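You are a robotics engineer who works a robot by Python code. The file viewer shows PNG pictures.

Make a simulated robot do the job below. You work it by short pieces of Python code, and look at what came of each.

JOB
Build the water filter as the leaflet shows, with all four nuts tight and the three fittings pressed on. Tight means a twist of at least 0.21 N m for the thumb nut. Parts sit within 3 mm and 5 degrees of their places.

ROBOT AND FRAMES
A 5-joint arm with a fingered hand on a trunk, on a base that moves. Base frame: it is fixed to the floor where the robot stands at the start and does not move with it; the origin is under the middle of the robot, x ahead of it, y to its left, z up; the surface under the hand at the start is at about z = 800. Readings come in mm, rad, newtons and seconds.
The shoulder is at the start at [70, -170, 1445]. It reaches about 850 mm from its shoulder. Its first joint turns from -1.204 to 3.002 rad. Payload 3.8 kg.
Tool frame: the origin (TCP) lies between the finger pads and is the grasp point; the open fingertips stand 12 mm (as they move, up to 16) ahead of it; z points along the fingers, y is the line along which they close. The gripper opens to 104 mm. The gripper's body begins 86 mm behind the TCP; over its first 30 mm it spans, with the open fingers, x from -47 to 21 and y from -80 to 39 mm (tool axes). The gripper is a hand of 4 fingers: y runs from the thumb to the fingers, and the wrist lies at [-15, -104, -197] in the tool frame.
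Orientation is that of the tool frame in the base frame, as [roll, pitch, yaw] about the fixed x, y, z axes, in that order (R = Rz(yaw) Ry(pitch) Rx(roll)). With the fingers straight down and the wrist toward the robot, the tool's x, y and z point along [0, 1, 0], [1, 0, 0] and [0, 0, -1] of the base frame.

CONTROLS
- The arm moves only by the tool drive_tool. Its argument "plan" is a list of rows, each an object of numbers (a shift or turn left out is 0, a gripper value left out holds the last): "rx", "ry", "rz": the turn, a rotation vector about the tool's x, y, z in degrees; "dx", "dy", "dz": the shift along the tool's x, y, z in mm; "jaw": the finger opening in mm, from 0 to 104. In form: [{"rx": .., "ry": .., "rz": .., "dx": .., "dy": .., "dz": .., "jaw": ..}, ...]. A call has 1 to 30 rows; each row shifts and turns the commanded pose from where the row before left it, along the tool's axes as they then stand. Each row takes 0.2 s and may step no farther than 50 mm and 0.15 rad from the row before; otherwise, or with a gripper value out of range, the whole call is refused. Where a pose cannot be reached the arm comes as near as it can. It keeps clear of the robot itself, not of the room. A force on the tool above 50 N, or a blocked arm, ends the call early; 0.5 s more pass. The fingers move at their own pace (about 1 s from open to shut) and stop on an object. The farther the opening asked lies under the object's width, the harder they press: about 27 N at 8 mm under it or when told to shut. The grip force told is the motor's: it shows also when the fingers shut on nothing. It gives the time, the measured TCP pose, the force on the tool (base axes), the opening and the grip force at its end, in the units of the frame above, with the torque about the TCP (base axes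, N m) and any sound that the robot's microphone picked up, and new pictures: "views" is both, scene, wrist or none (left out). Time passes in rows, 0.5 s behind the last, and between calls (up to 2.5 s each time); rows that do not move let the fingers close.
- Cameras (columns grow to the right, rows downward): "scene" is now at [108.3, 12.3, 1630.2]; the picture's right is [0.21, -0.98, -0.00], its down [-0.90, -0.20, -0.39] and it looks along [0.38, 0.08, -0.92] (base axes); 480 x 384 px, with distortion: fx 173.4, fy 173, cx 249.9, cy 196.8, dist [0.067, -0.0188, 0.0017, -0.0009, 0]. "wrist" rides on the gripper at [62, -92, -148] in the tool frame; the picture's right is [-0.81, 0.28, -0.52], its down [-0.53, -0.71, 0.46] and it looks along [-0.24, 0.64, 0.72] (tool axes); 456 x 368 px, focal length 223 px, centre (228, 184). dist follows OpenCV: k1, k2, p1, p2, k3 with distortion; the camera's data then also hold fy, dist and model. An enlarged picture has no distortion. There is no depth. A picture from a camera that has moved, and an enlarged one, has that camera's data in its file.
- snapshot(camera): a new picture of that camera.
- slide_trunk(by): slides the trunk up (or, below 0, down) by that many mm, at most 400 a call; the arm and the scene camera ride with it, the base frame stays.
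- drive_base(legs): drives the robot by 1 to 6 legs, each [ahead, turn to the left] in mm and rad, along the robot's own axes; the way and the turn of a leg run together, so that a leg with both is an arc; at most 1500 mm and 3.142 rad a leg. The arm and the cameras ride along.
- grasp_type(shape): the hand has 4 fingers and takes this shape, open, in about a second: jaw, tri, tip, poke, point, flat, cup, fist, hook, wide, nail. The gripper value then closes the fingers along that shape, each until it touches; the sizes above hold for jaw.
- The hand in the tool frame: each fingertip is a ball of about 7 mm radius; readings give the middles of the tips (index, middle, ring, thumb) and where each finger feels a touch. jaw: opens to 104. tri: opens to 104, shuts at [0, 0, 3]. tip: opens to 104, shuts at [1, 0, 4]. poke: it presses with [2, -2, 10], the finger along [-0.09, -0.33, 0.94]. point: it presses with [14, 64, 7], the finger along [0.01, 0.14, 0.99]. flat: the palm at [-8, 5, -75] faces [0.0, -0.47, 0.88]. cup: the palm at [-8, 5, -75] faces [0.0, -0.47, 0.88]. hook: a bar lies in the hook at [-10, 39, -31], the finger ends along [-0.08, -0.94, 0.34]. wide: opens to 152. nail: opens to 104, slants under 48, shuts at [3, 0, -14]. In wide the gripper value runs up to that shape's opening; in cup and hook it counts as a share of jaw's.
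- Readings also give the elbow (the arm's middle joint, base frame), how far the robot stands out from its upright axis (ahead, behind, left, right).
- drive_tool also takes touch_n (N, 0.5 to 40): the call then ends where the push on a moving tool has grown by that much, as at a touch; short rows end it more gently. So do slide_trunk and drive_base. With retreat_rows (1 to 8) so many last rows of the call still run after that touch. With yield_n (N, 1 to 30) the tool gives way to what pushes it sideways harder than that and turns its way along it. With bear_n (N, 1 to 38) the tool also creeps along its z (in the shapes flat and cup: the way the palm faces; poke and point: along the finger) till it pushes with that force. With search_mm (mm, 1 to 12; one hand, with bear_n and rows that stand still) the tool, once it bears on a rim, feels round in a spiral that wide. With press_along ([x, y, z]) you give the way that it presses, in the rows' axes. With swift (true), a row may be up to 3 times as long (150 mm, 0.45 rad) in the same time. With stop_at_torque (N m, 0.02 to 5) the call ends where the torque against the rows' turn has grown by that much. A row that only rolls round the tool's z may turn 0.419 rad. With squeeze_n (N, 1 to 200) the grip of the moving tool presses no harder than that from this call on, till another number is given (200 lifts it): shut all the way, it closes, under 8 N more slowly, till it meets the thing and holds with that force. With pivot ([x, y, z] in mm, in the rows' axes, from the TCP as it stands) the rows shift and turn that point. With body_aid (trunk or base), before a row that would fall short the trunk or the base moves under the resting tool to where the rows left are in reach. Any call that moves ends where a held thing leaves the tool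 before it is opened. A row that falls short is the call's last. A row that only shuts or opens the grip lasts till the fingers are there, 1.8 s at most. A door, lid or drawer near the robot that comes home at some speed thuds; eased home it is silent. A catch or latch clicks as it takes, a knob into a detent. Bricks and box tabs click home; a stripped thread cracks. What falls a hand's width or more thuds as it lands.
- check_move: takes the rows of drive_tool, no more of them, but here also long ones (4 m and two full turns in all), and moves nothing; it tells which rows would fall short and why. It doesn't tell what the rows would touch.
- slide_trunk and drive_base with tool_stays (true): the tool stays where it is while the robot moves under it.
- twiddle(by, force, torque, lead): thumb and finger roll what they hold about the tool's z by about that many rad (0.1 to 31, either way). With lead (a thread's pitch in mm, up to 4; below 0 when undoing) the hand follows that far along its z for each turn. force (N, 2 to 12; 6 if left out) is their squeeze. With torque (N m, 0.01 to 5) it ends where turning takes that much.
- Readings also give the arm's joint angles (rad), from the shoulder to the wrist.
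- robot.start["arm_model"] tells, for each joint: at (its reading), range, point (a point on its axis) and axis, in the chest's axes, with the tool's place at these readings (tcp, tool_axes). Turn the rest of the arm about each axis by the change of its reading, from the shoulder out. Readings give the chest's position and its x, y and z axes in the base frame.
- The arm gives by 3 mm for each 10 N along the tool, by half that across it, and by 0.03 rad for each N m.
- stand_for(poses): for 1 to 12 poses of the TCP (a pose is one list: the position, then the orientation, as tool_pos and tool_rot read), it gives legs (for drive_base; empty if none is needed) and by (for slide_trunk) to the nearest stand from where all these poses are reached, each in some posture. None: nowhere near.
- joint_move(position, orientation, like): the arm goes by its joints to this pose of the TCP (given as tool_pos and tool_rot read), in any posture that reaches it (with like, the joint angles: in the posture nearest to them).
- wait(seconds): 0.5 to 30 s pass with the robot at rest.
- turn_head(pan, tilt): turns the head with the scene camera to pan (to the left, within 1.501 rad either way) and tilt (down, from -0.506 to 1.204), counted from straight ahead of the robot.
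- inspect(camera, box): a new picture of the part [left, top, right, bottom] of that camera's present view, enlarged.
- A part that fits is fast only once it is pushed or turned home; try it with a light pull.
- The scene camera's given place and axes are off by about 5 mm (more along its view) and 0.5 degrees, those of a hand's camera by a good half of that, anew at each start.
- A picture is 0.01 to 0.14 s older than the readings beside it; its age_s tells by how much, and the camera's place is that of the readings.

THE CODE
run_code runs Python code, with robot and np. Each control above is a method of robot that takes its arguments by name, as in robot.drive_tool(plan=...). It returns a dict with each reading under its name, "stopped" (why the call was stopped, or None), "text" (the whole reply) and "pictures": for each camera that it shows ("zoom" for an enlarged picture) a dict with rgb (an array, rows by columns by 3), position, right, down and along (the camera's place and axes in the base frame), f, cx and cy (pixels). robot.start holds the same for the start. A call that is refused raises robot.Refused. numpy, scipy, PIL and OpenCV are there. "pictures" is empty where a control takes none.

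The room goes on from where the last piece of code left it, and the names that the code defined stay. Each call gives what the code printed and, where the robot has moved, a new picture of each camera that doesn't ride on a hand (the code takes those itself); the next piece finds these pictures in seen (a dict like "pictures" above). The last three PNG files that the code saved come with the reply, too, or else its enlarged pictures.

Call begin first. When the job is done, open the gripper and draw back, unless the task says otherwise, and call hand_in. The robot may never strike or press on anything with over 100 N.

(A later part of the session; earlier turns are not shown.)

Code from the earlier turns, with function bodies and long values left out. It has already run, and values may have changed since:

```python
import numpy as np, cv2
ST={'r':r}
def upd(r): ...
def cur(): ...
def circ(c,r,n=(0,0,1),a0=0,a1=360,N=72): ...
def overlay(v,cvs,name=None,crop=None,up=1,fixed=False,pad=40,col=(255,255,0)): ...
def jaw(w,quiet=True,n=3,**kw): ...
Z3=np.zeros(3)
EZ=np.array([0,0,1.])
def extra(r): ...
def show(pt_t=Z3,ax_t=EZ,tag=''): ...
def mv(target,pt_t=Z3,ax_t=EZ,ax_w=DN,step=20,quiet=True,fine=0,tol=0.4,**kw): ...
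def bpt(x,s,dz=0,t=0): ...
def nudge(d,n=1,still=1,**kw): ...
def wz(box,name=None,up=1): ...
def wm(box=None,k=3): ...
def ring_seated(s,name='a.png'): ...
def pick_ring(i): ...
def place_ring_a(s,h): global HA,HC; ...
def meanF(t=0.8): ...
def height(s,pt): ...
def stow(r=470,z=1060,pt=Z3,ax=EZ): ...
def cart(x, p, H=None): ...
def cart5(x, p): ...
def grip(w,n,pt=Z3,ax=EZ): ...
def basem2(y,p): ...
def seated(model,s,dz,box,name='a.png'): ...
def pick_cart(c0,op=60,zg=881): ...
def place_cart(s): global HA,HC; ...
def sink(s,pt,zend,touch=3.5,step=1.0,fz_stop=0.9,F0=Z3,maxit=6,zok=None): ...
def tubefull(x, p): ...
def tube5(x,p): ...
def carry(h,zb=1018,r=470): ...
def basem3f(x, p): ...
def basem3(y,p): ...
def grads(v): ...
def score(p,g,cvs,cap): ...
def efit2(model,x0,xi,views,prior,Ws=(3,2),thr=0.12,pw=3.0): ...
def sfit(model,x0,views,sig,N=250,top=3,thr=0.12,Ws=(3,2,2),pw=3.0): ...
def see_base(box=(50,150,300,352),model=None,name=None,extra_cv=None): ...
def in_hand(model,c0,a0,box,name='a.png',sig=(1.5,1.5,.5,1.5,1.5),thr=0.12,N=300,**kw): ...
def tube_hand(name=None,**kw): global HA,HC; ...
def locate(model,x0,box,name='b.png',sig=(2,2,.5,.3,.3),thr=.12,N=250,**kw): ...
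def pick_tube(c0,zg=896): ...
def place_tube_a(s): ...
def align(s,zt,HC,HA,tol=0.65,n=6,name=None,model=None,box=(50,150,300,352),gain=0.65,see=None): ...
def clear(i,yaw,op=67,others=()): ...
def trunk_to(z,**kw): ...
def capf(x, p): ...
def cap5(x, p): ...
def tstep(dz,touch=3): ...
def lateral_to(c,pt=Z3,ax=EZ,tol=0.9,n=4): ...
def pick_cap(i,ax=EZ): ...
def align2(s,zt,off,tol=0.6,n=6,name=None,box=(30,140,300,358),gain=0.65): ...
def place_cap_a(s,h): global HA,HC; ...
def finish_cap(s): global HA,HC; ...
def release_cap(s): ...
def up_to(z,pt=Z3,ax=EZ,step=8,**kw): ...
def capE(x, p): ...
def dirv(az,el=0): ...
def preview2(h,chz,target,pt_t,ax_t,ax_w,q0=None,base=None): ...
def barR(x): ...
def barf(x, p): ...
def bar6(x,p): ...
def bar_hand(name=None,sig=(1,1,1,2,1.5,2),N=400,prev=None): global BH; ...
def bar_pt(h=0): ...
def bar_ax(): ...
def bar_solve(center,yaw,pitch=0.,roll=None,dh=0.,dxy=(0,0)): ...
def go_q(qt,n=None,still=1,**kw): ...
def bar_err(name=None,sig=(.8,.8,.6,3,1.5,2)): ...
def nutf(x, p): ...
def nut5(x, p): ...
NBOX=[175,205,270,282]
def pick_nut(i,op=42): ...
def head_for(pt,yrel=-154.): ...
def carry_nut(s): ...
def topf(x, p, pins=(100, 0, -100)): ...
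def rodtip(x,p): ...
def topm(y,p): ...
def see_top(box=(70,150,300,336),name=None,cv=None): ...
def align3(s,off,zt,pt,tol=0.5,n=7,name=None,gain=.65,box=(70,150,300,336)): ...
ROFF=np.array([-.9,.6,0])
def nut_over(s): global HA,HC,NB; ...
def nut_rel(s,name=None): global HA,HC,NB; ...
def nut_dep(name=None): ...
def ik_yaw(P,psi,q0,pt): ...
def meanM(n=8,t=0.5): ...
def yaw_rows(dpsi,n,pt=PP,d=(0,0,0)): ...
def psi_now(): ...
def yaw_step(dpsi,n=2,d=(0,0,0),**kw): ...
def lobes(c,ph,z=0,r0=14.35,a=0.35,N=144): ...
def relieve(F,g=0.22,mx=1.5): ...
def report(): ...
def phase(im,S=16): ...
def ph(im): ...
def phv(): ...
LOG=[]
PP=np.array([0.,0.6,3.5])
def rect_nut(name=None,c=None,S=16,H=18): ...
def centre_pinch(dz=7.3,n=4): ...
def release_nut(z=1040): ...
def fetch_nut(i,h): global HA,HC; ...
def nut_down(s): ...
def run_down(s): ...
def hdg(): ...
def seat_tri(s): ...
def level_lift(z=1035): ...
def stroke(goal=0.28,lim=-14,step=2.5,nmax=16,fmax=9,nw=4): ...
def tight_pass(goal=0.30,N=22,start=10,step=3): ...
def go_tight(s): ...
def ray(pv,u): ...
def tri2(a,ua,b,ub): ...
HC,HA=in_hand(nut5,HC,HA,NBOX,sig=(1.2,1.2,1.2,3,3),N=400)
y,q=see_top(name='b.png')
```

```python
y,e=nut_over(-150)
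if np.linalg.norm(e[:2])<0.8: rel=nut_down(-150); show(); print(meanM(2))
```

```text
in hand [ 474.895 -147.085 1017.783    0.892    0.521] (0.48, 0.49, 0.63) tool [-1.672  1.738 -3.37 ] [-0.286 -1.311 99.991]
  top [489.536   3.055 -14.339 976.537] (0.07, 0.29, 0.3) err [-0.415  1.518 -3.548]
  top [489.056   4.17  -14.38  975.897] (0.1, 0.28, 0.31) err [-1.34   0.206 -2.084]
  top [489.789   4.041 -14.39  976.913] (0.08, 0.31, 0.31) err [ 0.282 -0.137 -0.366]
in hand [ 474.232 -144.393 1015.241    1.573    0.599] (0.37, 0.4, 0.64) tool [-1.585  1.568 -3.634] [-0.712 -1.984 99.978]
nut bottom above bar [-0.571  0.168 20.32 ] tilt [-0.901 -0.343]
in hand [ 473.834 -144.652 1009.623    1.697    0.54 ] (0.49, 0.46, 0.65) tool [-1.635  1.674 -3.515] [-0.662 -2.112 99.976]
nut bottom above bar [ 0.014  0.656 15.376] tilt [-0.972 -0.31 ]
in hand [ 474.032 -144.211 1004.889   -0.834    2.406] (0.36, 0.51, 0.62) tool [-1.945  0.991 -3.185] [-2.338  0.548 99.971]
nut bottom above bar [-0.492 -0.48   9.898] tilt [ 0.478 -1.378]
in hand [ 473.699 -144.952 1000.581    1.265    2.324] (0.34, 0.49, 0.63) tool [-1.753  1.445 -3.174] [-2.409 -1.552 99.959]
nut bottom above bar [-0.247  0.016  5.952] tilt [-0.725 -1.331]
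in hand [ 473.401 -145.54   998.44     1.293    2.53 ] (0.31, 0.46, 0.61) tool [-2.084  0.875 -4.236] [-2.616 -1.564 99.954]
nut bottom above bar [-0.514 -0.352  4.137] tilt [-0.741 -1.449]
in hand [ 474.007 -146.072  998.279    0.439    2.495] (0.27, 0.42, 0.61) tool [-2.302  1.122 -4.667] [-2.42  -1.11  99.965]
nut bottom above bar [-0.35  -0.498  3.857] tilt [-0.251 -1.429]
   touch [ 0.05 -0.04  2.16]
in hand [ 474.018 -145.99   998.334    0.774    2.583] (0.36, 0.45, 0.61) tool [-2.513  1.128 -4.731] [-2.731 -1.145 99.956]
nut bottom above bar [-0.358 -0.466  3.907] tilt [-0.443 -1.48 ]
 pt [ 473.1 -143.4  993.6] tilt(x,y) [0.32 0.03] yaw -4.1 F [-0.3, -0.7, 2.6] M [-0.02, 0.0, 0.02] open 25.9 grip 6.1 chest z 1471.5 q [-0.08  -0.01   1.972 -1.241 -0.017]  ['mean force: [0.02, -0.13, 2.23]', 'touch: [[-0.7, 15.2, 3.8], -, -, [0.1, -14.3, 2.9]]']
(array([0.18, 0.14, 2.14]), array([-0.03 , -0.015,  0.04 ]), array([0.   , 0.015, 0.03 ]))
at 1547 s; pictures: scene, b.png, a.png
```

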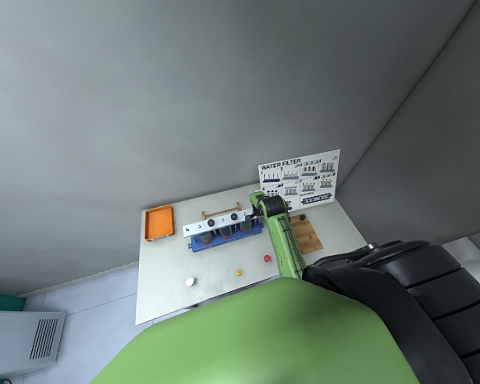

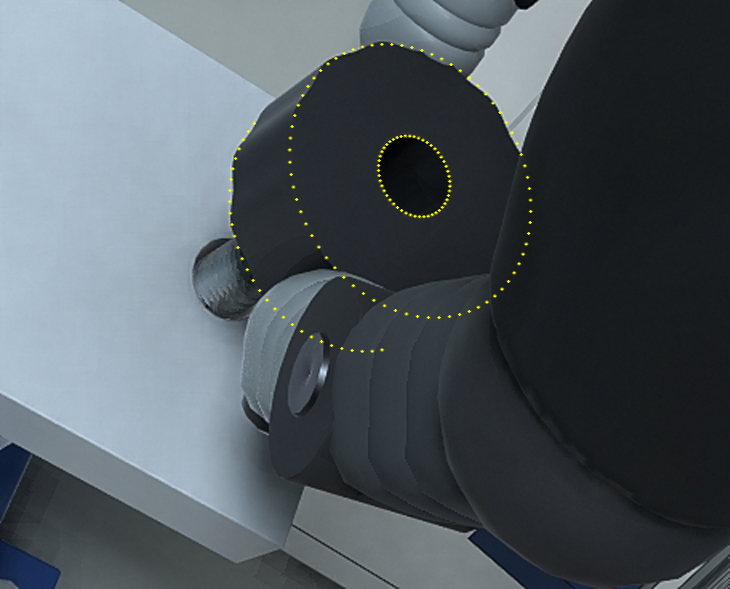

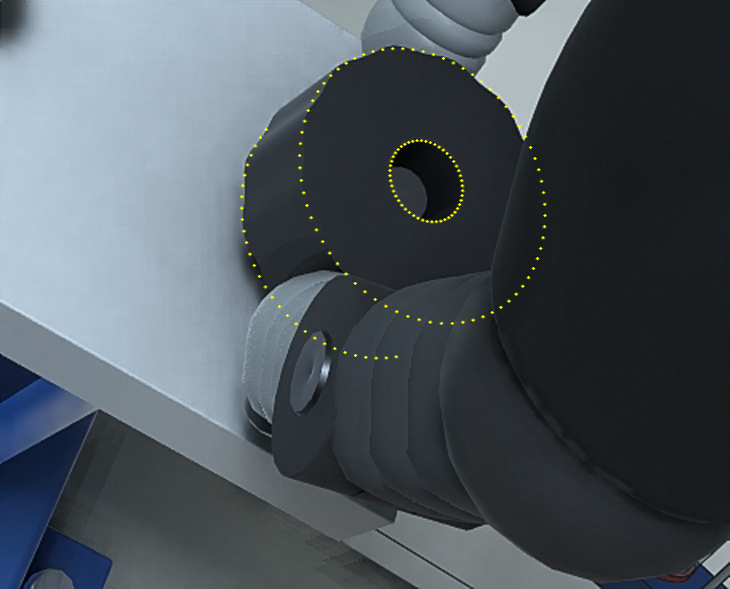

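```python
def recentre(s,zt=-3.6):
    global HC,HA
    for k in range(4):
        rel=nut_rel(s); p,R=cur(); e=HC-[0.1,0.8,zt]
        if np.linalg.norm(e[:2])<0.6 and abs(e[2])<0.9: break
        ST['pt'],ST['ax']=Z3,EZ; nudge(R@(e*.75),n=2); HC=HC-e*.75
def run_down(s):
    jaw(35,n=4,squeeze_n=12); recentre(s)
    r=upd(robot.twiddle(by=6.28,force=6,torque=0.12,lead=1.25)); show(); rel=nut_rel(s,'a.png')
    if r['stopped']: return r
    recentre(s,-3.3)
    r=upd(robot.twiddle(by=12,force=8,torque=0.12,lead=1.25)); show(); rel=nut_rel(s,'b.png'); return r
r=run_down(-150)
```

```text
in hand [ 474.961 -145.359  997.014   -0.75     2.384] (0.35, 0.48, 0.66) tool [-2.65   1.581 -4.608] [-2.423  0.36  99.97 ]
nut bottom above bar [ 0.546 -0.849  2.891] tilt [ 0.43  -1.366]
in hand [ 473.732 -144.96   998.629   -0.143    2.041] (0.33, 0.46, 0.69) tool [-0.99   0.743 -5.128] [-2.323 -0.254 99.973]
nut bottom above bar [-0.073 -0.51   3.685] tilt [ 0.082 -1.169]
in hand [ 474.241 -144.426  998.407   -0.108    2.167] (0.42, 0.47, 0.76) tool [ 0.345  0.838 -3.802] [-2.251 -0.277 99.974]
nut bottom above bar [-0.024 -0.546  3.658] tilt [ 0.062 -1.241]
 pt [ 472.7 -145.8  993.3] tilt(x,y) [0.32 0.03] yaw -4.6 F [0.4, 0.2, 0.4] M [-0.04, 0.02, -0.04] open 35.1 grip 0.2 chest z 1471.5 q [-0.08  -0.003  1.97  -1.239 -0.005]  ['mean force: [0.58, -0.01, 0.0]', 'fingers rolled: 6.231', 'strokes: 9']
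in hand [ 473.793 -145.483  997.012    0.438    1.232] (0.45, 0.56, 0.81) tool [ 0.408  1.085 -3.706] [-1.363 -0.897 99.987]
nut bottom above bar [-0.235 -0.182  2.258] tilt [-0.251 -0.706]
in hand [ 473.808 -145.555  996.962   -0.534   -0.005] (0.44, 0.58, 0.81) tool [ 0.337  1.105 -3.655] [ -0.052  -0.027 100.   ]
nut bottom above bar [-0.042 -0.027  2.202] tilt [0.306 0.003]
 pt [ 473.8 -146.7  991.3] tilt(x,y) [0.44 0.02] yaw -4.7 F [0.5, -0.7, 0.1] M [-0.01, -0.02, -0.02] open 24.3 grip 9.0 chest z 1471.5 q [-0.082  0.     1.963 -1.23   0.   ] STOP the wrist has no room to roll ['mean force: [0.33, -1.55, 0.0]', 'touch: [[1.0, 13.1, 3.8], -, -, [0.6, -14.9, 3.7]]', 'fingers rolled: 8.43', 'strokes: 13', 'stopped: the wrist has no room to roll']
in hand [ 474.437 -145.307  994.431   -0.956    0.569] (0.45, 0.47, 0.71) tool [ 1.444  0.543 -3.126] [-0.588  0.24  99.998]
nut bottom above bar [ 0.254 -0.23   0.001] tilt [ 0.548 -0.326]
at 1606 s; pictures: scene, a.png, b.png
```

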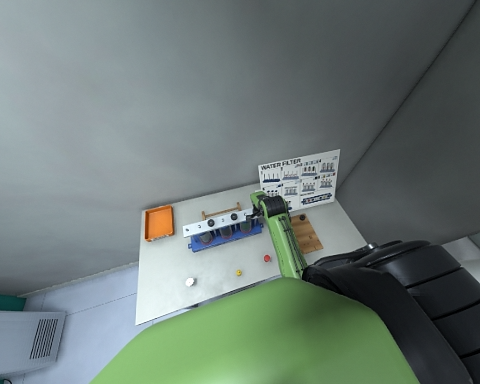

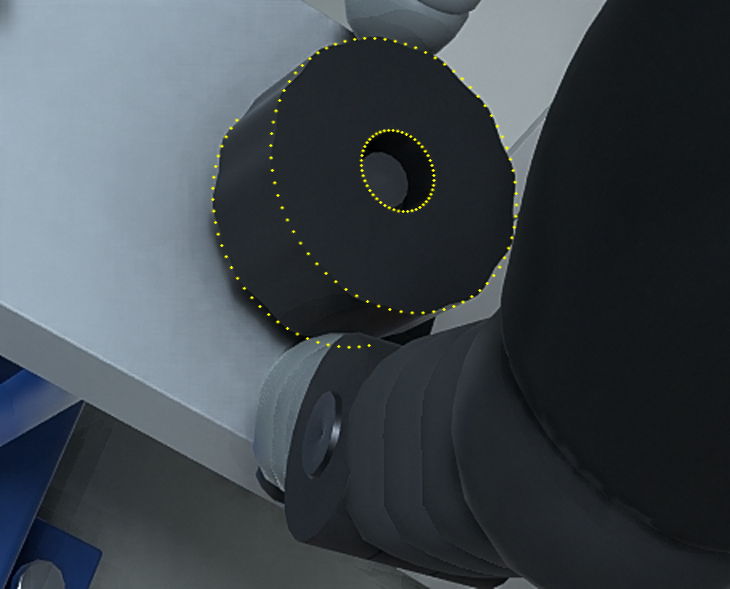

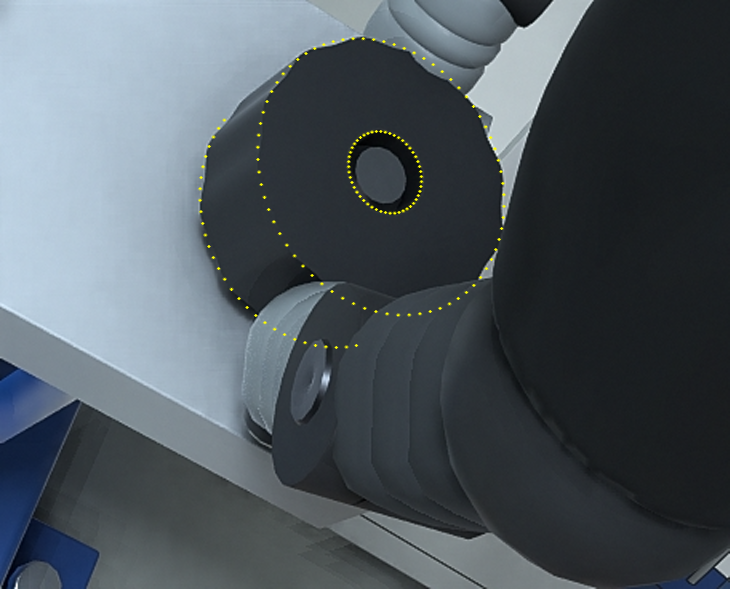

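```python
def stroke(goal=0.28,lim=-14,step=2.5,nmax=16,fmax=8,nw=4):
    h=ST['psi0']; d=np.zeros(3); best=0
    for k in range(nmax):
        if psi_now()-h-step<lim: return False
        r=yaw_step(-step,d=d); ex=[l for l in extra(r) if not l.startswith(('touch','mean force'))]
        if ex: print(ex)
        F,M,sd=meanM(nw); im,c=rect_nut(); o=ph(im); p,R=cur(); e=c-(p+R@PP); r=ST['r']
        Mz=M[2]+np.cross((p-c)/1000,F)[2]; tp=np.array(r['fingertips'])
        print(f"psi {psi_now()-h:.1f} off {e.round(1)} F {F.round(1)} Mz {Mz:.3f} tips x {tp[[0,1,3],0]} phase {o[0] and o[0][0]} {o[1] and o[1][0]}"); LOG.append((Mz,o))
        if np.linalg.norm(F)>fmax or np.linalg.norm(e[:2])>3.2 or r['stopped']: print('side load / stop'); return False
        if Mz>=goal:
            F,M,sd=meanM(8); Mz=M[2]+np.cross((p-c)/1000,F)[2]; print(f'   held Mz {Mz:.3f}')
            if Mz>=goal-0.015: return True
        best=max(best,Mz)
        if best>0.15 and Mz<best-0.09: print('thumb slid'); return False
        d=np.r_[np.clip(e[:2]*.4*(np.abs(e[:2])>1.0),-.8,.8),0]
    return False
def tighten(goal=0.285,n=4):
    for k in range(n):
        if tight_pass(goal,start=(9,3,12,6)[k%4]): return True
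    return False
def to_tri(s):
    jaw(40,n=4); ST['pt'],ST['ax']=Z3,EZ; nudge((0,0,25),n=5); p,R=cur(); mv([*p[:2],1035],step=10)
    upd(robot.grasp_type(shape='tri')); seat_tri(s); ST['psi0']=psi_now()
to_tri(-150); print(tighten())
```

```text
located [ 474.111 -145.161  994.027   -0.009    0.007] (0.24, 0.69, 0.8)
  nut [ 474.219 -144.478  994.481] off [-0.01  1.14  0.76] [(4.7, 0.07, 4.36, 360.0), (4.7, 0.263, 14.4, 346.0)]
  nut [ 473.832 -143.363  995.726] off [0.61 0.15 0.81] [(4.5, 0.075, 4.35, 360.0), (4.7, 0.262, 14.38, 318.0)]
grip pt [ 472.7 -143.5  991.1] tilt(x,y) [ 0.44 -5.93] yaw 4.5 F [-0.1, -0.4, -0.2] M [0.0, -0.04, 0.01] open 20.2 grip 17.5 chest z 1471.5 q [-0.077 -0.021  1.962 -1.234 -0.208]  ['mean force: [0.08, -0.22, 0.07]', 'touch: [[7.0, 12.6, 3.8], [-7.3, 12.7, 2.5], -, [0.1, -14.0, 3.6]]']
psi 6.1 off [ 0.8 -0.9  8.1] F [0.4 0.2 0.1] Mz 0.144 tips x [ 9.5 -9.6 -1.2] phase 5.3 4.9
psi 3.2 off [ 0.7 -1.   8.1] F [-0.1  0.1 -0.1] Mz 0.212 tips x [ 9.5 -9.6 -1.2] phase 6.3 6.4
psi 0.1 off [ 0.2 -1.5  8.1] F [ 0.   4.4 -0. ] Mz 0.109 tips x [ 8.3 -7.8  4.4] phase 7.4 7.2
thumb slid
released [(6.7, 0.073, 4.37, 359.0), (7.0, 0.267, 14.45, 321.0)] False
  nut [ 473.452 -144.923  994.88 ] off [0.67 1.01 0.58] [(6.9, 0.072, 4.36, 360.0), (6.9, 0.263, 14.41, 345.0)]
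  nut [ 475.36  -145.038  993.212] off [-0.02  1.2   0.41] [(7.1, 0.077, 4.38, 359.0), (6.9, 0.269, 14.47, 351.0)]
  nut [ 473.922 -145.238  994.16 ] off [-0.27 -0.51 -0.14] [(7.4, 0.075, 4.37, 359.0), (7.0, 0.265, 14.44, 335.0)]
grip pt [ 473.4 -144.4  990.6] tilt(x,y) [-0.2  -1.83] yaw -1.7 F [0.3, 0.3, -0.2] M [0.02, 0.0, -0.01] open 19.4 grip 15.6 chest z 1470.2 q [-0.073 -0.01   1.96  -1.241 -0.07 ]  ['mean force: [-0.1, 0.33, -0.06]', 'touch: [[7.0, 12.4, 4.0], [-6.8, 11.8, 3.7], -, [0.1, -15.1, 2.9]]']
psi 0.0 off [ 0.1 -0.9  7.9] F [-0.   2.2 -0. ] Mz 0.072 tips x [ 9.2 -9.5  0.1] phase 7.0 7.3
psi -3.0 off [-0.6 -2.   7.8] F [ 0.1  5.7 -0. ] Mz 0.120 tips x [ 8.9 -9.5  0.1] phase 6.9 7.6
psi -5.9 off [-0.6 -2.5  7.4] F [ 0.4  7.3 -0. ] Mz 0.174 tips x [ 6.7 -9.5 -1.3] phase 7.6 7.7
psi -9.1 off [-1.1 -2.6  7.7] F [ 1.4  8.3 -0.3] Mz 0.215 tips x [ 6.7 -9.5 -0.1] phase 8.7 8.5
side load / stop
released [(8.0, 0.074, 4.34, 355.0), (7.8, 0.27, 14.39, 293.0)] False
  nut [ 474.466 -144.204  995.244] off [-0.17  1.59 -0.29] [(8.2, 0.076, 4.36, 360.0), (7.9, 0.264, 14.42, 348.0)]
  nut [ 473.682 -144.9    995.595] off [-0.06  0.49 -0.23] [(8.3, 0.074, 4.36, 360.0), (8.1, 0.261, 14.42, 348.0)]
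grip pt [ 474.  -144.4  992.8] tilt(x,y) [ 0.84 -7.55] yaw 7.0 F [-0.3, 0.0, -0.1] M [0.0, 0.01, 0.03] open 16.7 grip 21.9 chest z 1470.6 q [-0.075 -0.026  1.962 -1.232 -0.264]  ['mean force: [0.38, 0.2, 0.22]', 'touch: [[6.6, 10.7, 5.2], [-7.4, 11.0, 4.3], -, [-0.2, -15.5, 3.2]]']
psi 8.5 off [-0.6 -0.5  7.4] F [ 2.3 -1.   0.5] Mz 0.063 tips x [ 7.7 -9.8 -0.8] phase 8.1 7.8
psi 5.8 off [-0.8 -0.5  7.5] F [ 1.8 -1.8  0.7] Mz 0.160 tips x [ 8.8 -9.8 -1. ] phase 8.4 8.1
psi 2.9 off [-0.8 -0.2  7.6] F [ 1.8 -1.   0.7] Mz 0.257 tips x [ 8.8 -9.8 -0.4] phase 10.7 10.4
psi -0.1 off [-0.7 -0.5  7.3] F [ 0.7 -2.   0.6] Mz 0.247 tips x [ 8.8 -8.4 -0.4] phase 13.5 13.2
psi -3.3 off [-0.9  0.2  7.7] F [ 0.6 -2.5  0.8] Mz 0.267 tips x [ 8.8 -7.6 -0.5] phase 15.4 15.3
psi -6.1 off [-0.7  0.2  7.5] F [-0.2 -4.3  0.6] Mz 0.242 tips x [ 8.8 -7.6  0.3] phase 19.3 19.1
psi -9.2 off [-0.5 -0.   7.4] F [ 1.4 -2.6 -0.1] Mz 0.296 tips x [ 8.8 -7.6  1.2] phase 20.8 20.7
   held Mz 0.247
psi -12.3 off [-0.3  0.   7.5] F [1.4 1.9 0.2] Mz 0.272 tips x [ 8.8 -7.6  1. ] phase 22.7 23.0
psi -15.3 off [-0.1 -0.1  7.5] F [1.8 0.7 0.4] Mz 0.288 tips x [10.2 -7.6  1. ] phase 26.0 25.7
   held Mz 0.286
released [(26.8, 0.073, 4.36, 350.0), (26.9, 0.26, 14.45, 339.0)] True
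True
at 1694 s; pictures: scene, a.png
```

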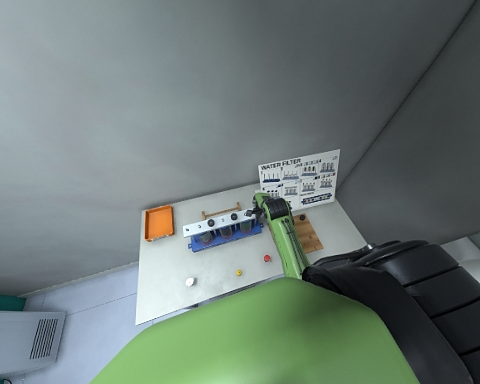

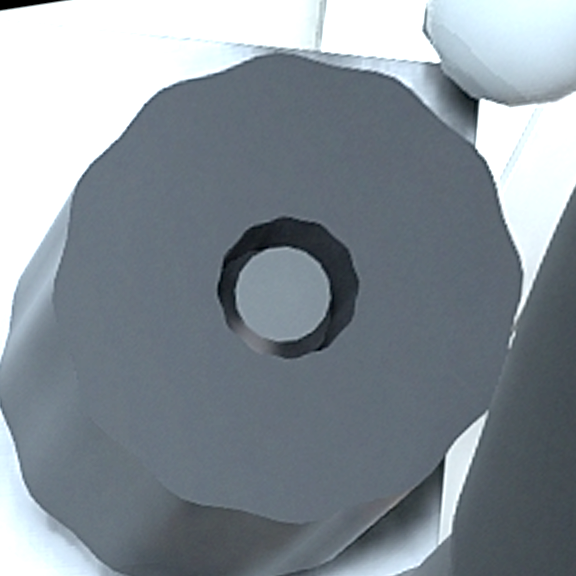

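```python
level_lift(1045); stow(440,1045)
fetch_nut(3,-34); print(ST['r']['fingertips'])
```

```text
pt [ 473.6 -146.3 1043.8] tilt(x,y) [-0.29 -0.26] yaw -4.6 F [-0.3, 0.2, -0.2] M [0.01, 0.03, -0.02] open 42.5 grip 0.0 chest z 1470.1 q [-0.026  0.002  2.105 -1.435 -0.007]  
 pt [ 423.7 -401.9  919.1] tilt(x,y) [-0.26 -0.24] yaw -32.8 F [0.5, 0.4, -0.3] M [-0.03, -0.01, 0.03] open 41.7 grip 0.1 chest z 1419.8 q [ 0.271 -0.016  1.457 -1.084 -0.035]  
located [ 423.206 -400.871  827.166   -0.032    0.066] (0.38, 0.64, 0.87)
located [ 424.497 -400.388  827.791   -0.07     0.138] (0.38, 0.62, 0.91)
  off [  0.061   0.061 -11.906]
 pt [ 423.  -400.7  825.5] tilt(x,y) [0.09 0.08] yaw -33.2 F [-0.7, -0.2, -0.4] M [-0.02, -0.01, 0.01] open 41.7 grip 0.1 chest z 1419.8 q [ 0.3   -0.014  1.084 -0.738 -0.021]  
grip pt [ 423.1 -400.8  825.6] tilt(x,y) [0.09 0.08] yaw -33.2 F [-0.1, 0.9, -1.0] M [-0.03, -0.01, 0.0] open 28.1 grip 8.6 chest z 1419.8 q [ 0.3   -0.014  1.084 -0.738 -0.021]  ['mean force: [-0.18, 0.18, 0.14]', 'touch: [[-0.2, 15.5, 2.6], -, -, [0.3, -13.1, 1.8]]']
 pt [ 424.1 -399.6  855.2] tilt(x,y) [0.09 0.08] yaw -33.2 F [-0.3, -0.3, -0.4] M [0.01, 0.04, -0.01] open 28.1 grip 8.7 chest z 1419.8 q [ 0.276 -0.016  1.222 -0.853 -0.023]  ['touch: [[0.4, 16.4, 3.2], -, -, [1.0, -12.1, 2.0]]']
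in hand [ 426.314 -401.203  858.85     2.007   -1.432] (0.39, 0.47, 0.68) tool [-0.121  2.733 -3.649] [-0.101 -2.522 99.968]
[[1.4, 21.1, 3.4], [-8.7, -3.2, -57.6], [-25.0, -4.2, -64.8], [0.3, -17.1, 1.8]]
at 1723 s; pictures: scene, b.png, a.png
```

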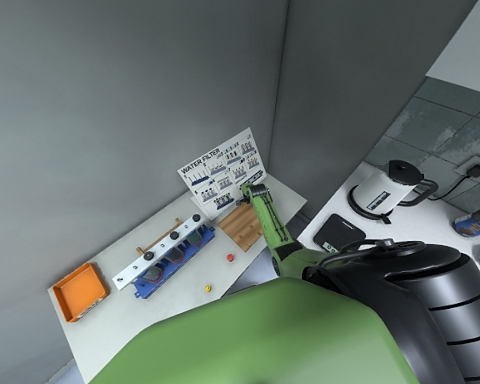

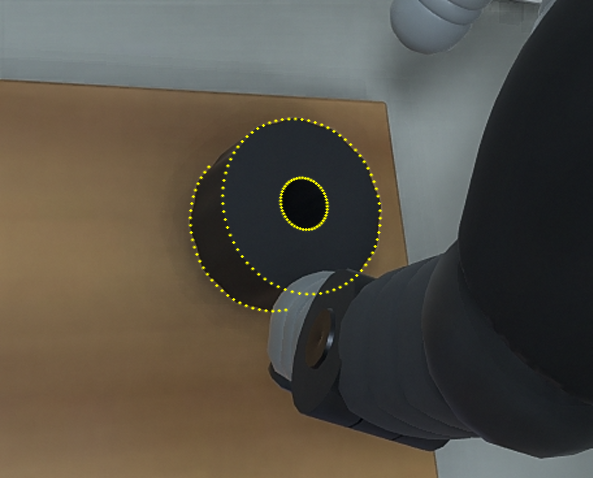

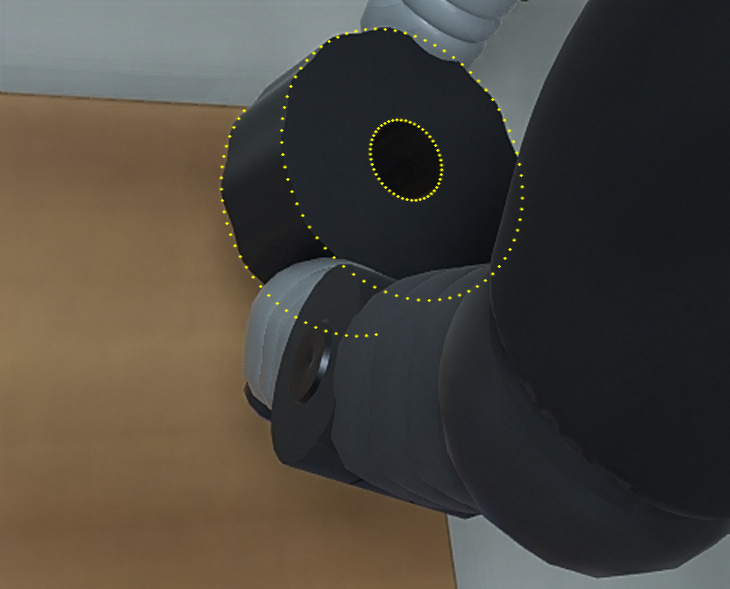

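```python
grip(0,6.5); carry_nut(150); show(); HC,HA=in_hand(nut5,HC,HA,NBOX,sig=(1.2,1.2,1.2,3,3),N=400)
y,q=see_top(name='b.png'); print(y,q)
```

```text
grip pt [ 424.2 -399.8  855.3] tilt(x,y) [0.09 0.08] yaw -33.2 F [0.6, 0.4, -0.5] M [0.01, 0.0, 0.01] open 26.9 grip 5.7 chest z 1419.8 q [ 0.276 -0.016  1.223 -0.853 -0.023]  ['mean force: [0.11, 0.01, -0.26]', 'touch: [[-0.4, 16.5, 4.0], -, -, [2.1, -12.4, 3.0]]']
 pt [ 503.   154.7 1039.5] tilt(x,y) [-0.1  -0.13] yaw 31.6 F [-0.6, -0.2, 0.1] M [0.02, 0.01, 0.05] open 27.6 grip 6.4 chest z 1468.6 q [-0.037 -0.003  2.086 -1.405 -0.007]  ['touch: [[0.0, 16.3, 3.2], -, -, [0.9, -13.1, 3.2]]']
 pt [ 500.6  153.4 1035.9] tilt(x,y) [-0.1  -0.13] yaw 31.6 F [-0.6, -0.2, 0.1] M [0.02, 0.01, 0.05] open 27.6 grip 6.4 chest z 1468.6 q [-0.037 -0.003  2.086 -1.405 -0.007]  ['touch: [[0.0, 16.3, 3.2], -, -, [0.9, -13.1, 3.2]]']
in hand [ 502.879  154.331 1039.117    1.66     0.636] (0.37, 0.5, 0.7) tool [-0.404  2.421 -3.223] [ 0.427 -1.488 99.988]
[488.252   5.086 -14.267 977.082] (0.09, 0.27, 0.26)
at 1739 s; pictures: scene, a.png, b.png
```

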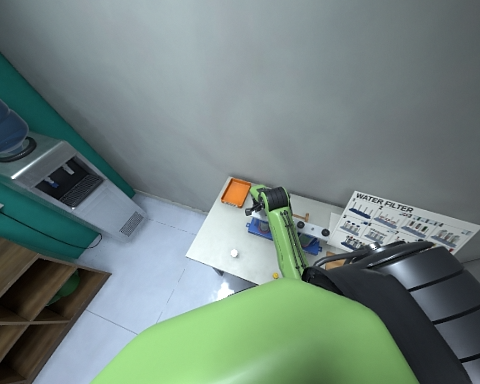

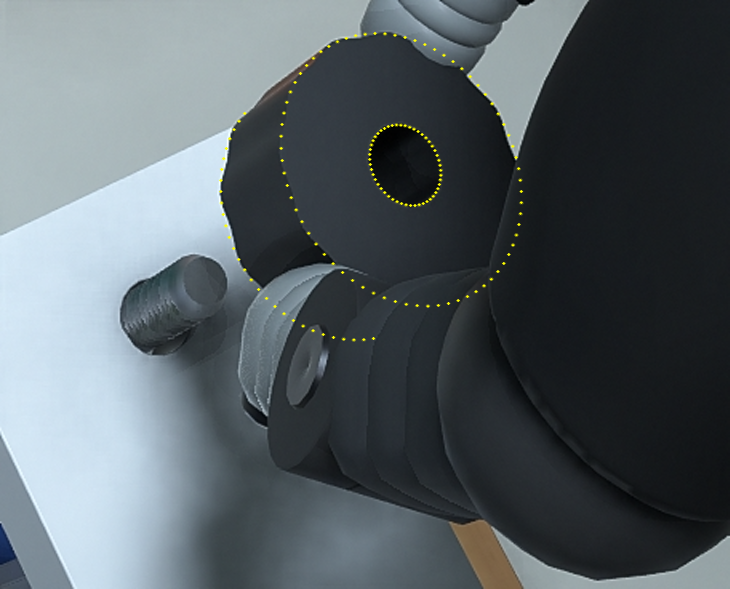

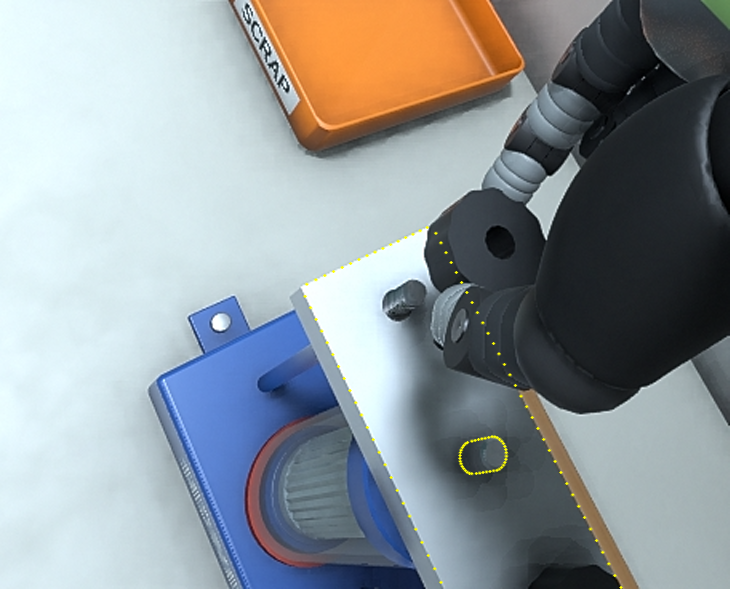

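```python
z=wz([175,225,225,265]); overlay(z,lambda p:[circ(bpt(y,150,16.7)+ROFF,3.0,EZ,N=30),circ(bpt(y,150,0),4.5,EZ,N=30)],'c.png',up=1.6)
y,e=nut_over(150)
```

```text
in hand [ 503.115  154.105 1015.546    0.068   -0.314] (0.37, 0.49, 0.67) tool [-0.455  2.491 -3.109] [ 0.503 -1.352 99.99 ]
  top [488.692   4.671 -14.286 976.67 ] (0.11, 0.22, 0.25) err [-1.047  0.429 -1.176]
  top [488.399   3.688 -14.267 976.636] (0.1, 0.21, 0.24) err [-0.933 -0.292 -2.409]
  top [488.663   4.661 -14.236 975.968] (0.09, 0.22, 0.23) err [ 0.247 -0.609  0.831]
  top [489.287   4.006 -14.337 976.523] (0.12, 0.22, 0.25) err [-0.314  0.354 -0.625]
at 1743 s; pictures: scene, c.png, b.png, a.png
```

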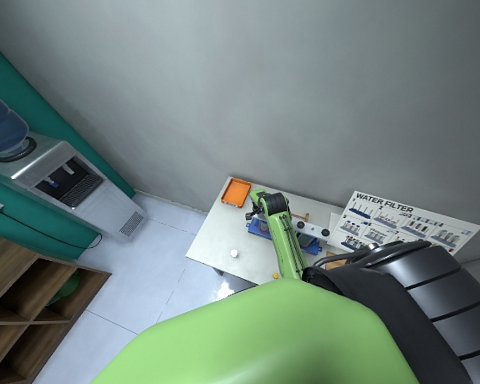

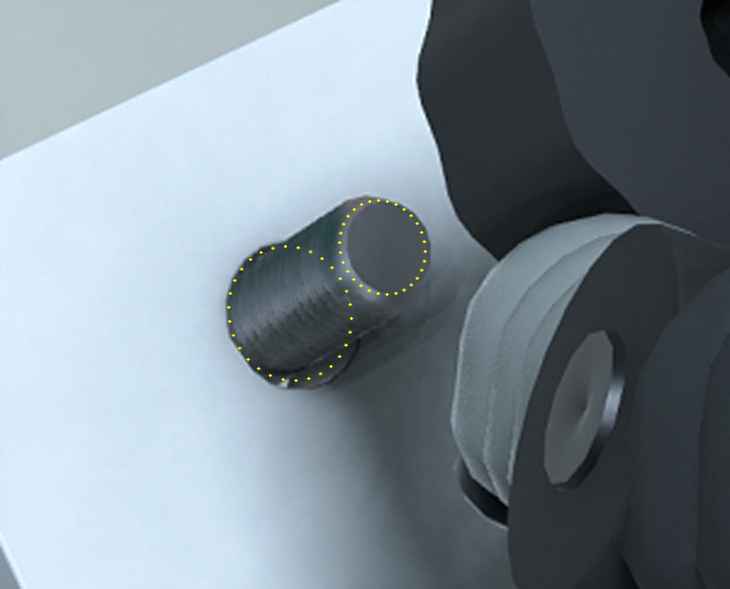

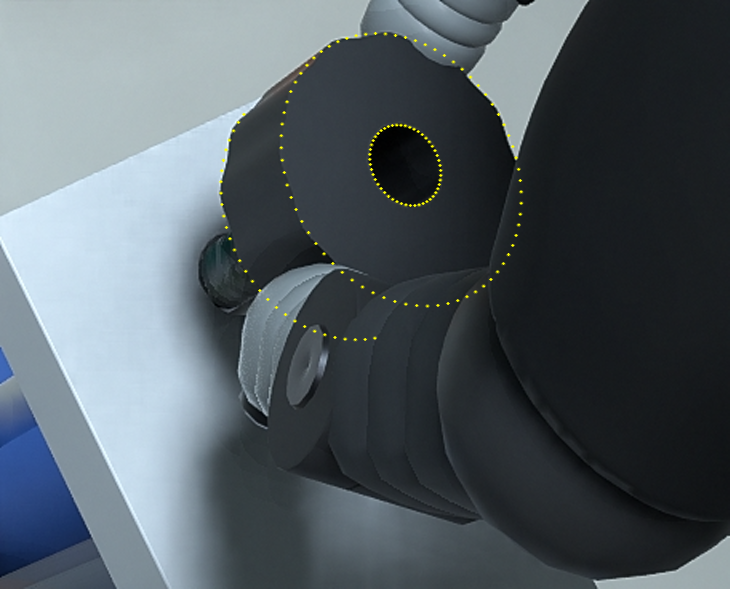

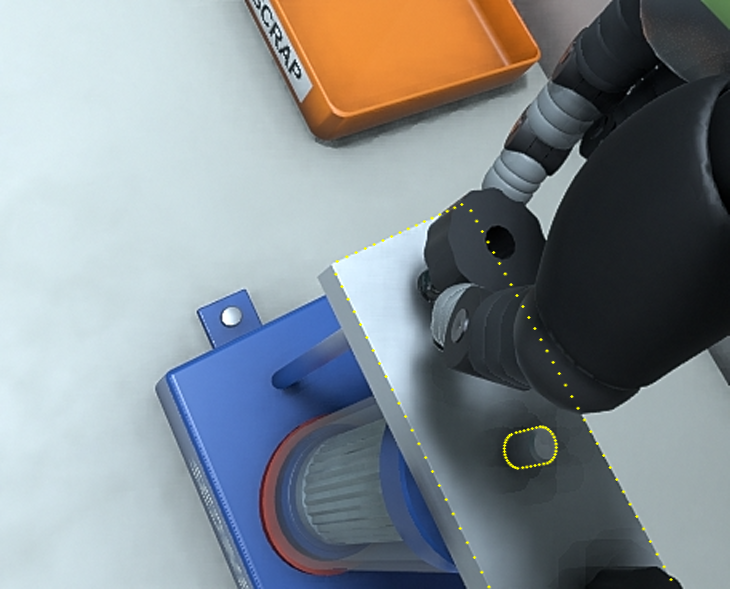

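```python
rel=nut_down(150); show(); print(meanM(2))
```

```text
in hand [ 502.874  153.495 1015.025    0.234   -0.523] (0.34, 0.47, 0.69) tool [-0.388  2.371 -3.288] [ 0.768 -1.484 99.986]
nut bottom above bar [ 0.129 -0.341 20.489] tilt [-0.134  0.3  ]
in hand [ 502.007  153.412 1010.72     0.65    -0.818] (0.44, 0.49, 0.68) tool [-0.491  2.564 -2.989] [ 0.938 -1.38  99.986]
nut bottom above bar [ 0.464 -0.553 16.302] tilt [-0.373  0.469]
in hand [ 502.095  155.286 1006.405   -0.663    0.576] (0.36, 0.48, 0.68) tool [-0.377  2.513 -3.171] [-0.839 -1.101 99.99 ]
nut bottom above bar [-0.448 -0.327 12.153] tilt [ 0.38 -0.33]
in hand [ 502.223  154.107 1003.629    0.563    0.012] (0.39, 0.51, 0.67) tool [-0.395  2.409 -3.299] [ 0.186 -1.744 99.985]
nut bottom above bar [-0.599 -0.582  9.125] tilt [-0.323 -0.007]
in hand [502.326 153.631 998.589  -0.665  -0.431] (0.43, 0.5, 0.66) tool [-0.47   2.378 -3.254] [ 0.116 -0.667 99.998]
nut bottom above bar [-0.032 -0.082  3.89 ] tilt [0.381 0.247]
   touch [-0.08 -0.18  1.11]
in hand [502.128 153.681 998.842  -1.285   0.177] (0.37, 0.5, 0.66) tool [-0.421  1.831 -3.816] [-0.727 -0.46  99.996]
nut bottom above bar [-0.013 -0.203  4.053] tilt [ 0.736 -0.101]
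   touch [-0.16 -0.28  1.5 ]
in hand [502.293 153.622 998.619  -0.153   0.11 ] (0.42, 0.47, 0.65) tool [-0.522  2.061 -3.395] [-0.174 -1.087 99.994]
nut bottom above bar [ 0.1   -0.178  3.725] tilt [ 0.088 -0.063]
   touch [-0.38  0.08  1.58]
in hand [502.305 153.628 998.665  -0.304  -0.191] (0.37, 0.48, 0.65) tool [-0.523  2.077 -3.641] [ 0.002 -0.8   99.997]
nut bottom above bar [-0.034 -0.133  3.962] tilt [0.174 0.109]
 pt [500.3 153.  995. ] tilt(x,y) [0.56 0.35] yaw 31.8 F [-0.1, 0.4, 1.1] M [0.0, 0.05, 0.05] open 26.9 grip 6.8 chest z 1468.6 q [-0.082 -0.007  1.979 -1.237 -0.01 ]  ['mean force: [-0.49, -0.18, 1.5]', 'touch: [[0.6, 15.2, 3.0], -, -, [1.1, -12.7, 2.0]]']
(array([-0.22,  0.12,  1.48]), array([-0.01,  0.02,  0.02]), array([0.01, 0.01, 0.01]))
at 1758 s; pictures: scene, a.png
```

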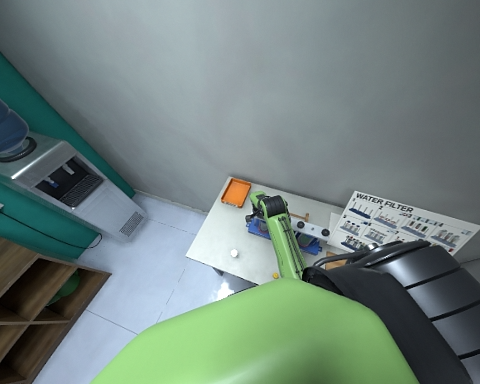

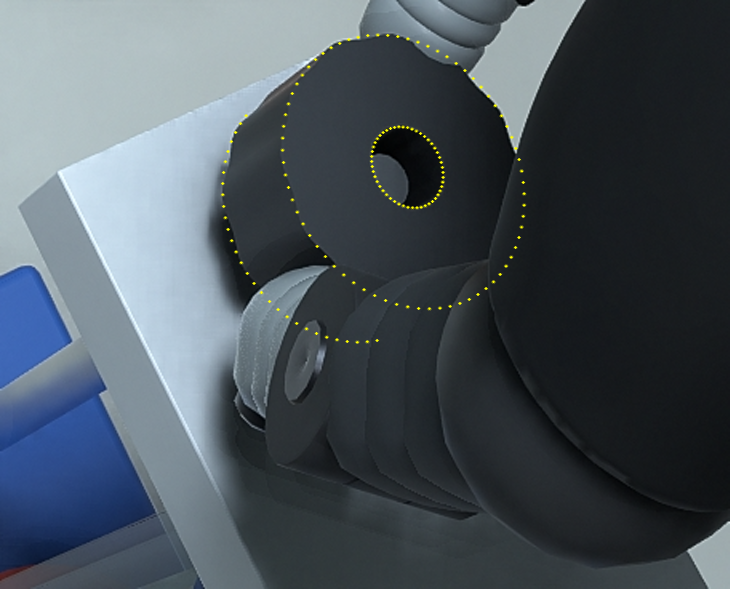

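```python
r=run_down(150)
```

```text
in hand [500.9   154.524 997.97   -1.635  -1.572] (0.46, 0.5, 0.78) tool [-0.539  2.3   -3.54 ] [ 0.376  0.857 99.996]
nut bottom above bar [0.527 0.18  3.534] tilt [0.936 0.9  ]
in hand [503.047 155.142 996.856  -0.933  -0.85 ] (0.47, 0.55, 0.77) tool [-0.143  1.296 -3.644] [ 0.232  0.281 99.999]
nut bottom above bar [0.842 0.057 2.858] tilt [0.534 0.487]
 pt [502.9 155.3 992.2] tilt(x,y) [0.71 0.44] yaw 31.8 F [0.6, -0.7, -0.7] M [0.0, -0.01, -0.01] open 34.5 grip 0.0 chest z 1468.6 q [-0.08  -0.005  1.969 -1.229 -0.01 ]  ['mean force: [-0.4, -0.31, 0.2]', 'fingers rolled: 6.231', 'strokes: 9']
in hand [503.498 155.588 996.094  -1.138  -0.403] (0.49, 0.55, 0.81) tool [-0.071  0.716 -3.884] [-0.257 -0.28  99.999]
nut bottom above bar [ 0.52  -0.042  1.613] tilt [0.652 0.231]
in hand [503.227 155.568 996.476  -0.82   -0.681] (0.42, 0.55, 0.81) tool [ 0.055  0.481 -4.27 ] [ 0.147 -0.403 99.999]
nut bottom above bar [ 0.176 -0.028  2.007] tilt [0.47 0.39]
in hand [501.467 154.629 997.712  -0.244   1.171] (0.41, 0.51, 0.76) tool [ 0.086  0.527 -3.305] [-1.124 -1.669 99.98 ]
nut bottom above bar [-0.327 -0.274  2.503] tilt [ 0.14  -0.671]
 pt [502.  155.5 992.7] tilt(x,y) [0.61 0.38] yaw 31.8 F [0.6, 0.5, -0.3] M [0.04, 0.03, 0.01] open 24.4 grip 9.0 chest z 1468.6 q [-0.08  -0.005  1.965 -1.227 -0.01 ] STOP the wrist has no room to roll ['mean force: [0.16, 0.29, 0.06]', 'touch: [[0.4, 12.5, 4.9], -, -, [-0.2, -15.0, 2.9]]', 'fingers rolled: 7.854', 'strokes: 12', 'stopped: the wrist has no room to roll']
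in hand [502.187 155.623 995.648  -0.629   0.434] (0.38, 0.51, 0.69) tool [ 0.006  0.261 -2.944] [-0.7   -0.953 99.993]
nut bottom above bar [-0.113 -0.182  0.576] tilt [ 0.36  -0.249]
at 1815 s; pictures: scene, a.png, b.png
```

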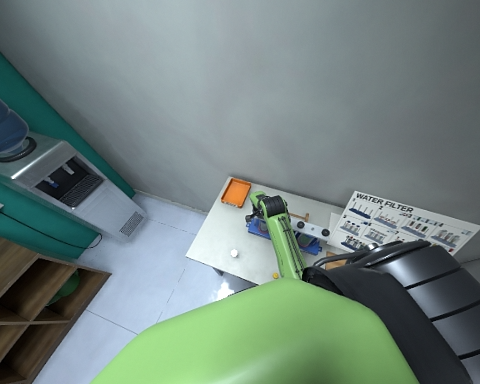

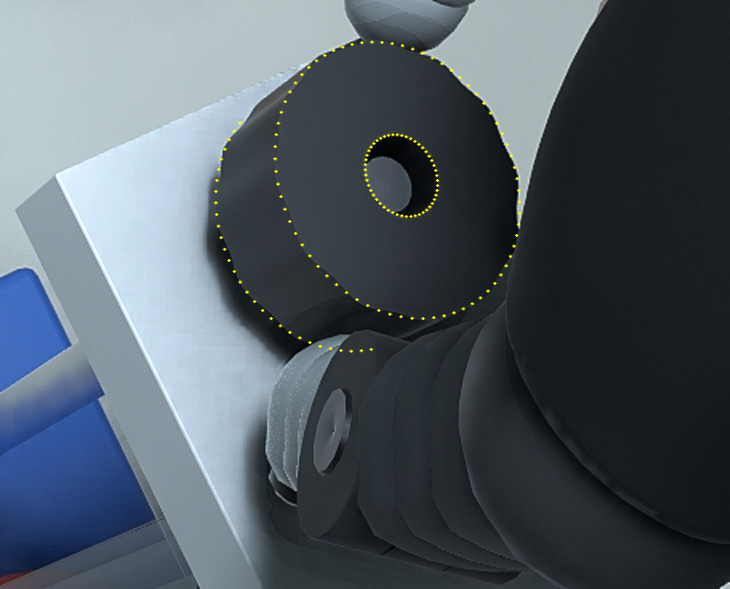

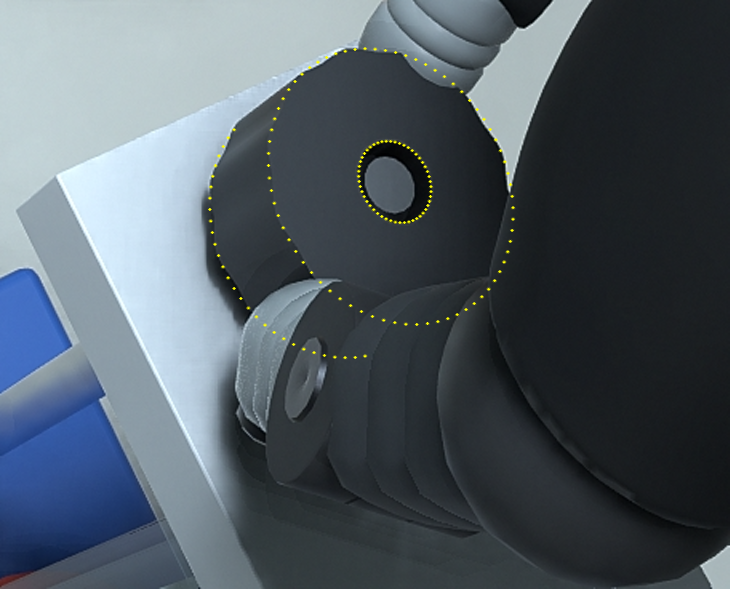

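```python
def centre_pinch(dz=7.3,n=4,bias=0.5):
    for k in range(n):
        im,c=rect_nut(); p,R=cur(); xh=np.r_[R[:2,0],0]; e=c-(p+R@PP)-[0,0,dz]-bias*xh; print('  nut',c,'off',e.round(2),ph(im)[1])
        if np.linalg.norm(e[:2])<0.8 and abs(e[2])<1.3: break
        if k<n-1: yaw_step(0,n=2,d=e*.75)
    return im,c
def tighten(goal=0.285,n=4):
    for k in range(n):
        if tight_pass(goal,start=(12,6,14,9)[k%4]): return True
    return False
to_tri(150); print(tighten())
```

```text
located [502.365 154.345 993.99    0.027  -0.004] (0.13, 0.66, 0.9)
  nut [501.547 154.511 994.374] off [ 0.04 -0.19  0.74] (15.7, 0.261, 14.43, 338.0)
grip pt [500.9 153.8 990.1] tilt(x,y) [ 5.24 -6.06] yaw 43.9 F [0.5, 0.1, 0.6] M [0.02, 0.0, 0.0] open 20.7 grip 21.6 chest z 1468.6 q [-0.072 -0.028  1.96  -1.236 -0.278]  ['mean force: [-0.31, -0.04, 0.1]', 'touch: [[8.3, 12.7, 4.8], [-6.6, 13.6, 2.5], -, [0.2, -15.0, 3.1]]']
psi 9.3 off [0.3 0.6 7.6] F [-1.3  1.4 -0. ] Mz -0.012 tips x [ 9.  -9.7 -0.7] phase 15.6 15.2
psi 6.3 off [0.2 0.4 8.1] F [-1.6  2.5  0.2] Mz 0.007 tips x [ 9.2 -8.8 -1.6] phase 15.6 15.5
psi 3.1 off [0.2 0.1 8. ] F [-3.4  2.   0.1] Mz 0.072 tips x [ 9.6 -9.7 -0.7] phase 16.0 15.8
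psi 0.5 off [ 0.6 -0.1  7.7] F [-0.8  0.9  0. ] Mz 0.162 tips x [ 9.4 -8.7 -0.9] phase 16.5 16.0
psi -2.3 off [ 0.7 -0.1  8. ] F [-1.2  1.8  0. ] Mz 0.233 tips x [ 9.4 -8.7  0.6] phase 16.6 16.5
psi -5.5 off [ 0.7 -0.4  8.1] F [-2.5  0.5  0.1] Mz 0.204 tips x [ 9.4 -8.7  0.2] phase 18.4 18.5
psi -8.7 off [ 0.7 -0.9  8.1] F [-2.5  1.4 -0.1] Mz 0.229 tips x [ 8.8 -8.7 -0.1] phase 19.0 18.8
psi -11.4 off [ 0.5 -0.8  8. ] F [-3.   1.9  0.3] Mz 0.277 tips x [ 8.8 -8.7  0.3] phase 21.6 21.2
psi -14.6 off [ 0.8 -0.9  7.9] F [-2.2  1.6  0.1] Mz 0.263 tips x [  9.3 -10.3   0.3] phase 24.8 24.6
psi -17.6 off [ 0.5 -1.2  8.2] F [-3.   1.9  0.1] Mz 0.226 tips x [  9.3 -10.3   0.3] phase 27.0 26.7
psi -20.4 off [ 0.7 -1.3  7.7] F [-4.   3.3 -0.2] Mz 0.291 tips x [  9.3 -10.   -1. ] phase 27.5 27.4
   held Mz 0.285
released [(26.8, 0.075, 4.36, 360.0), (26.7, 0.265, 14.46, 352.0)] True
True
at 1867 s; pictures: scene, a.png
```

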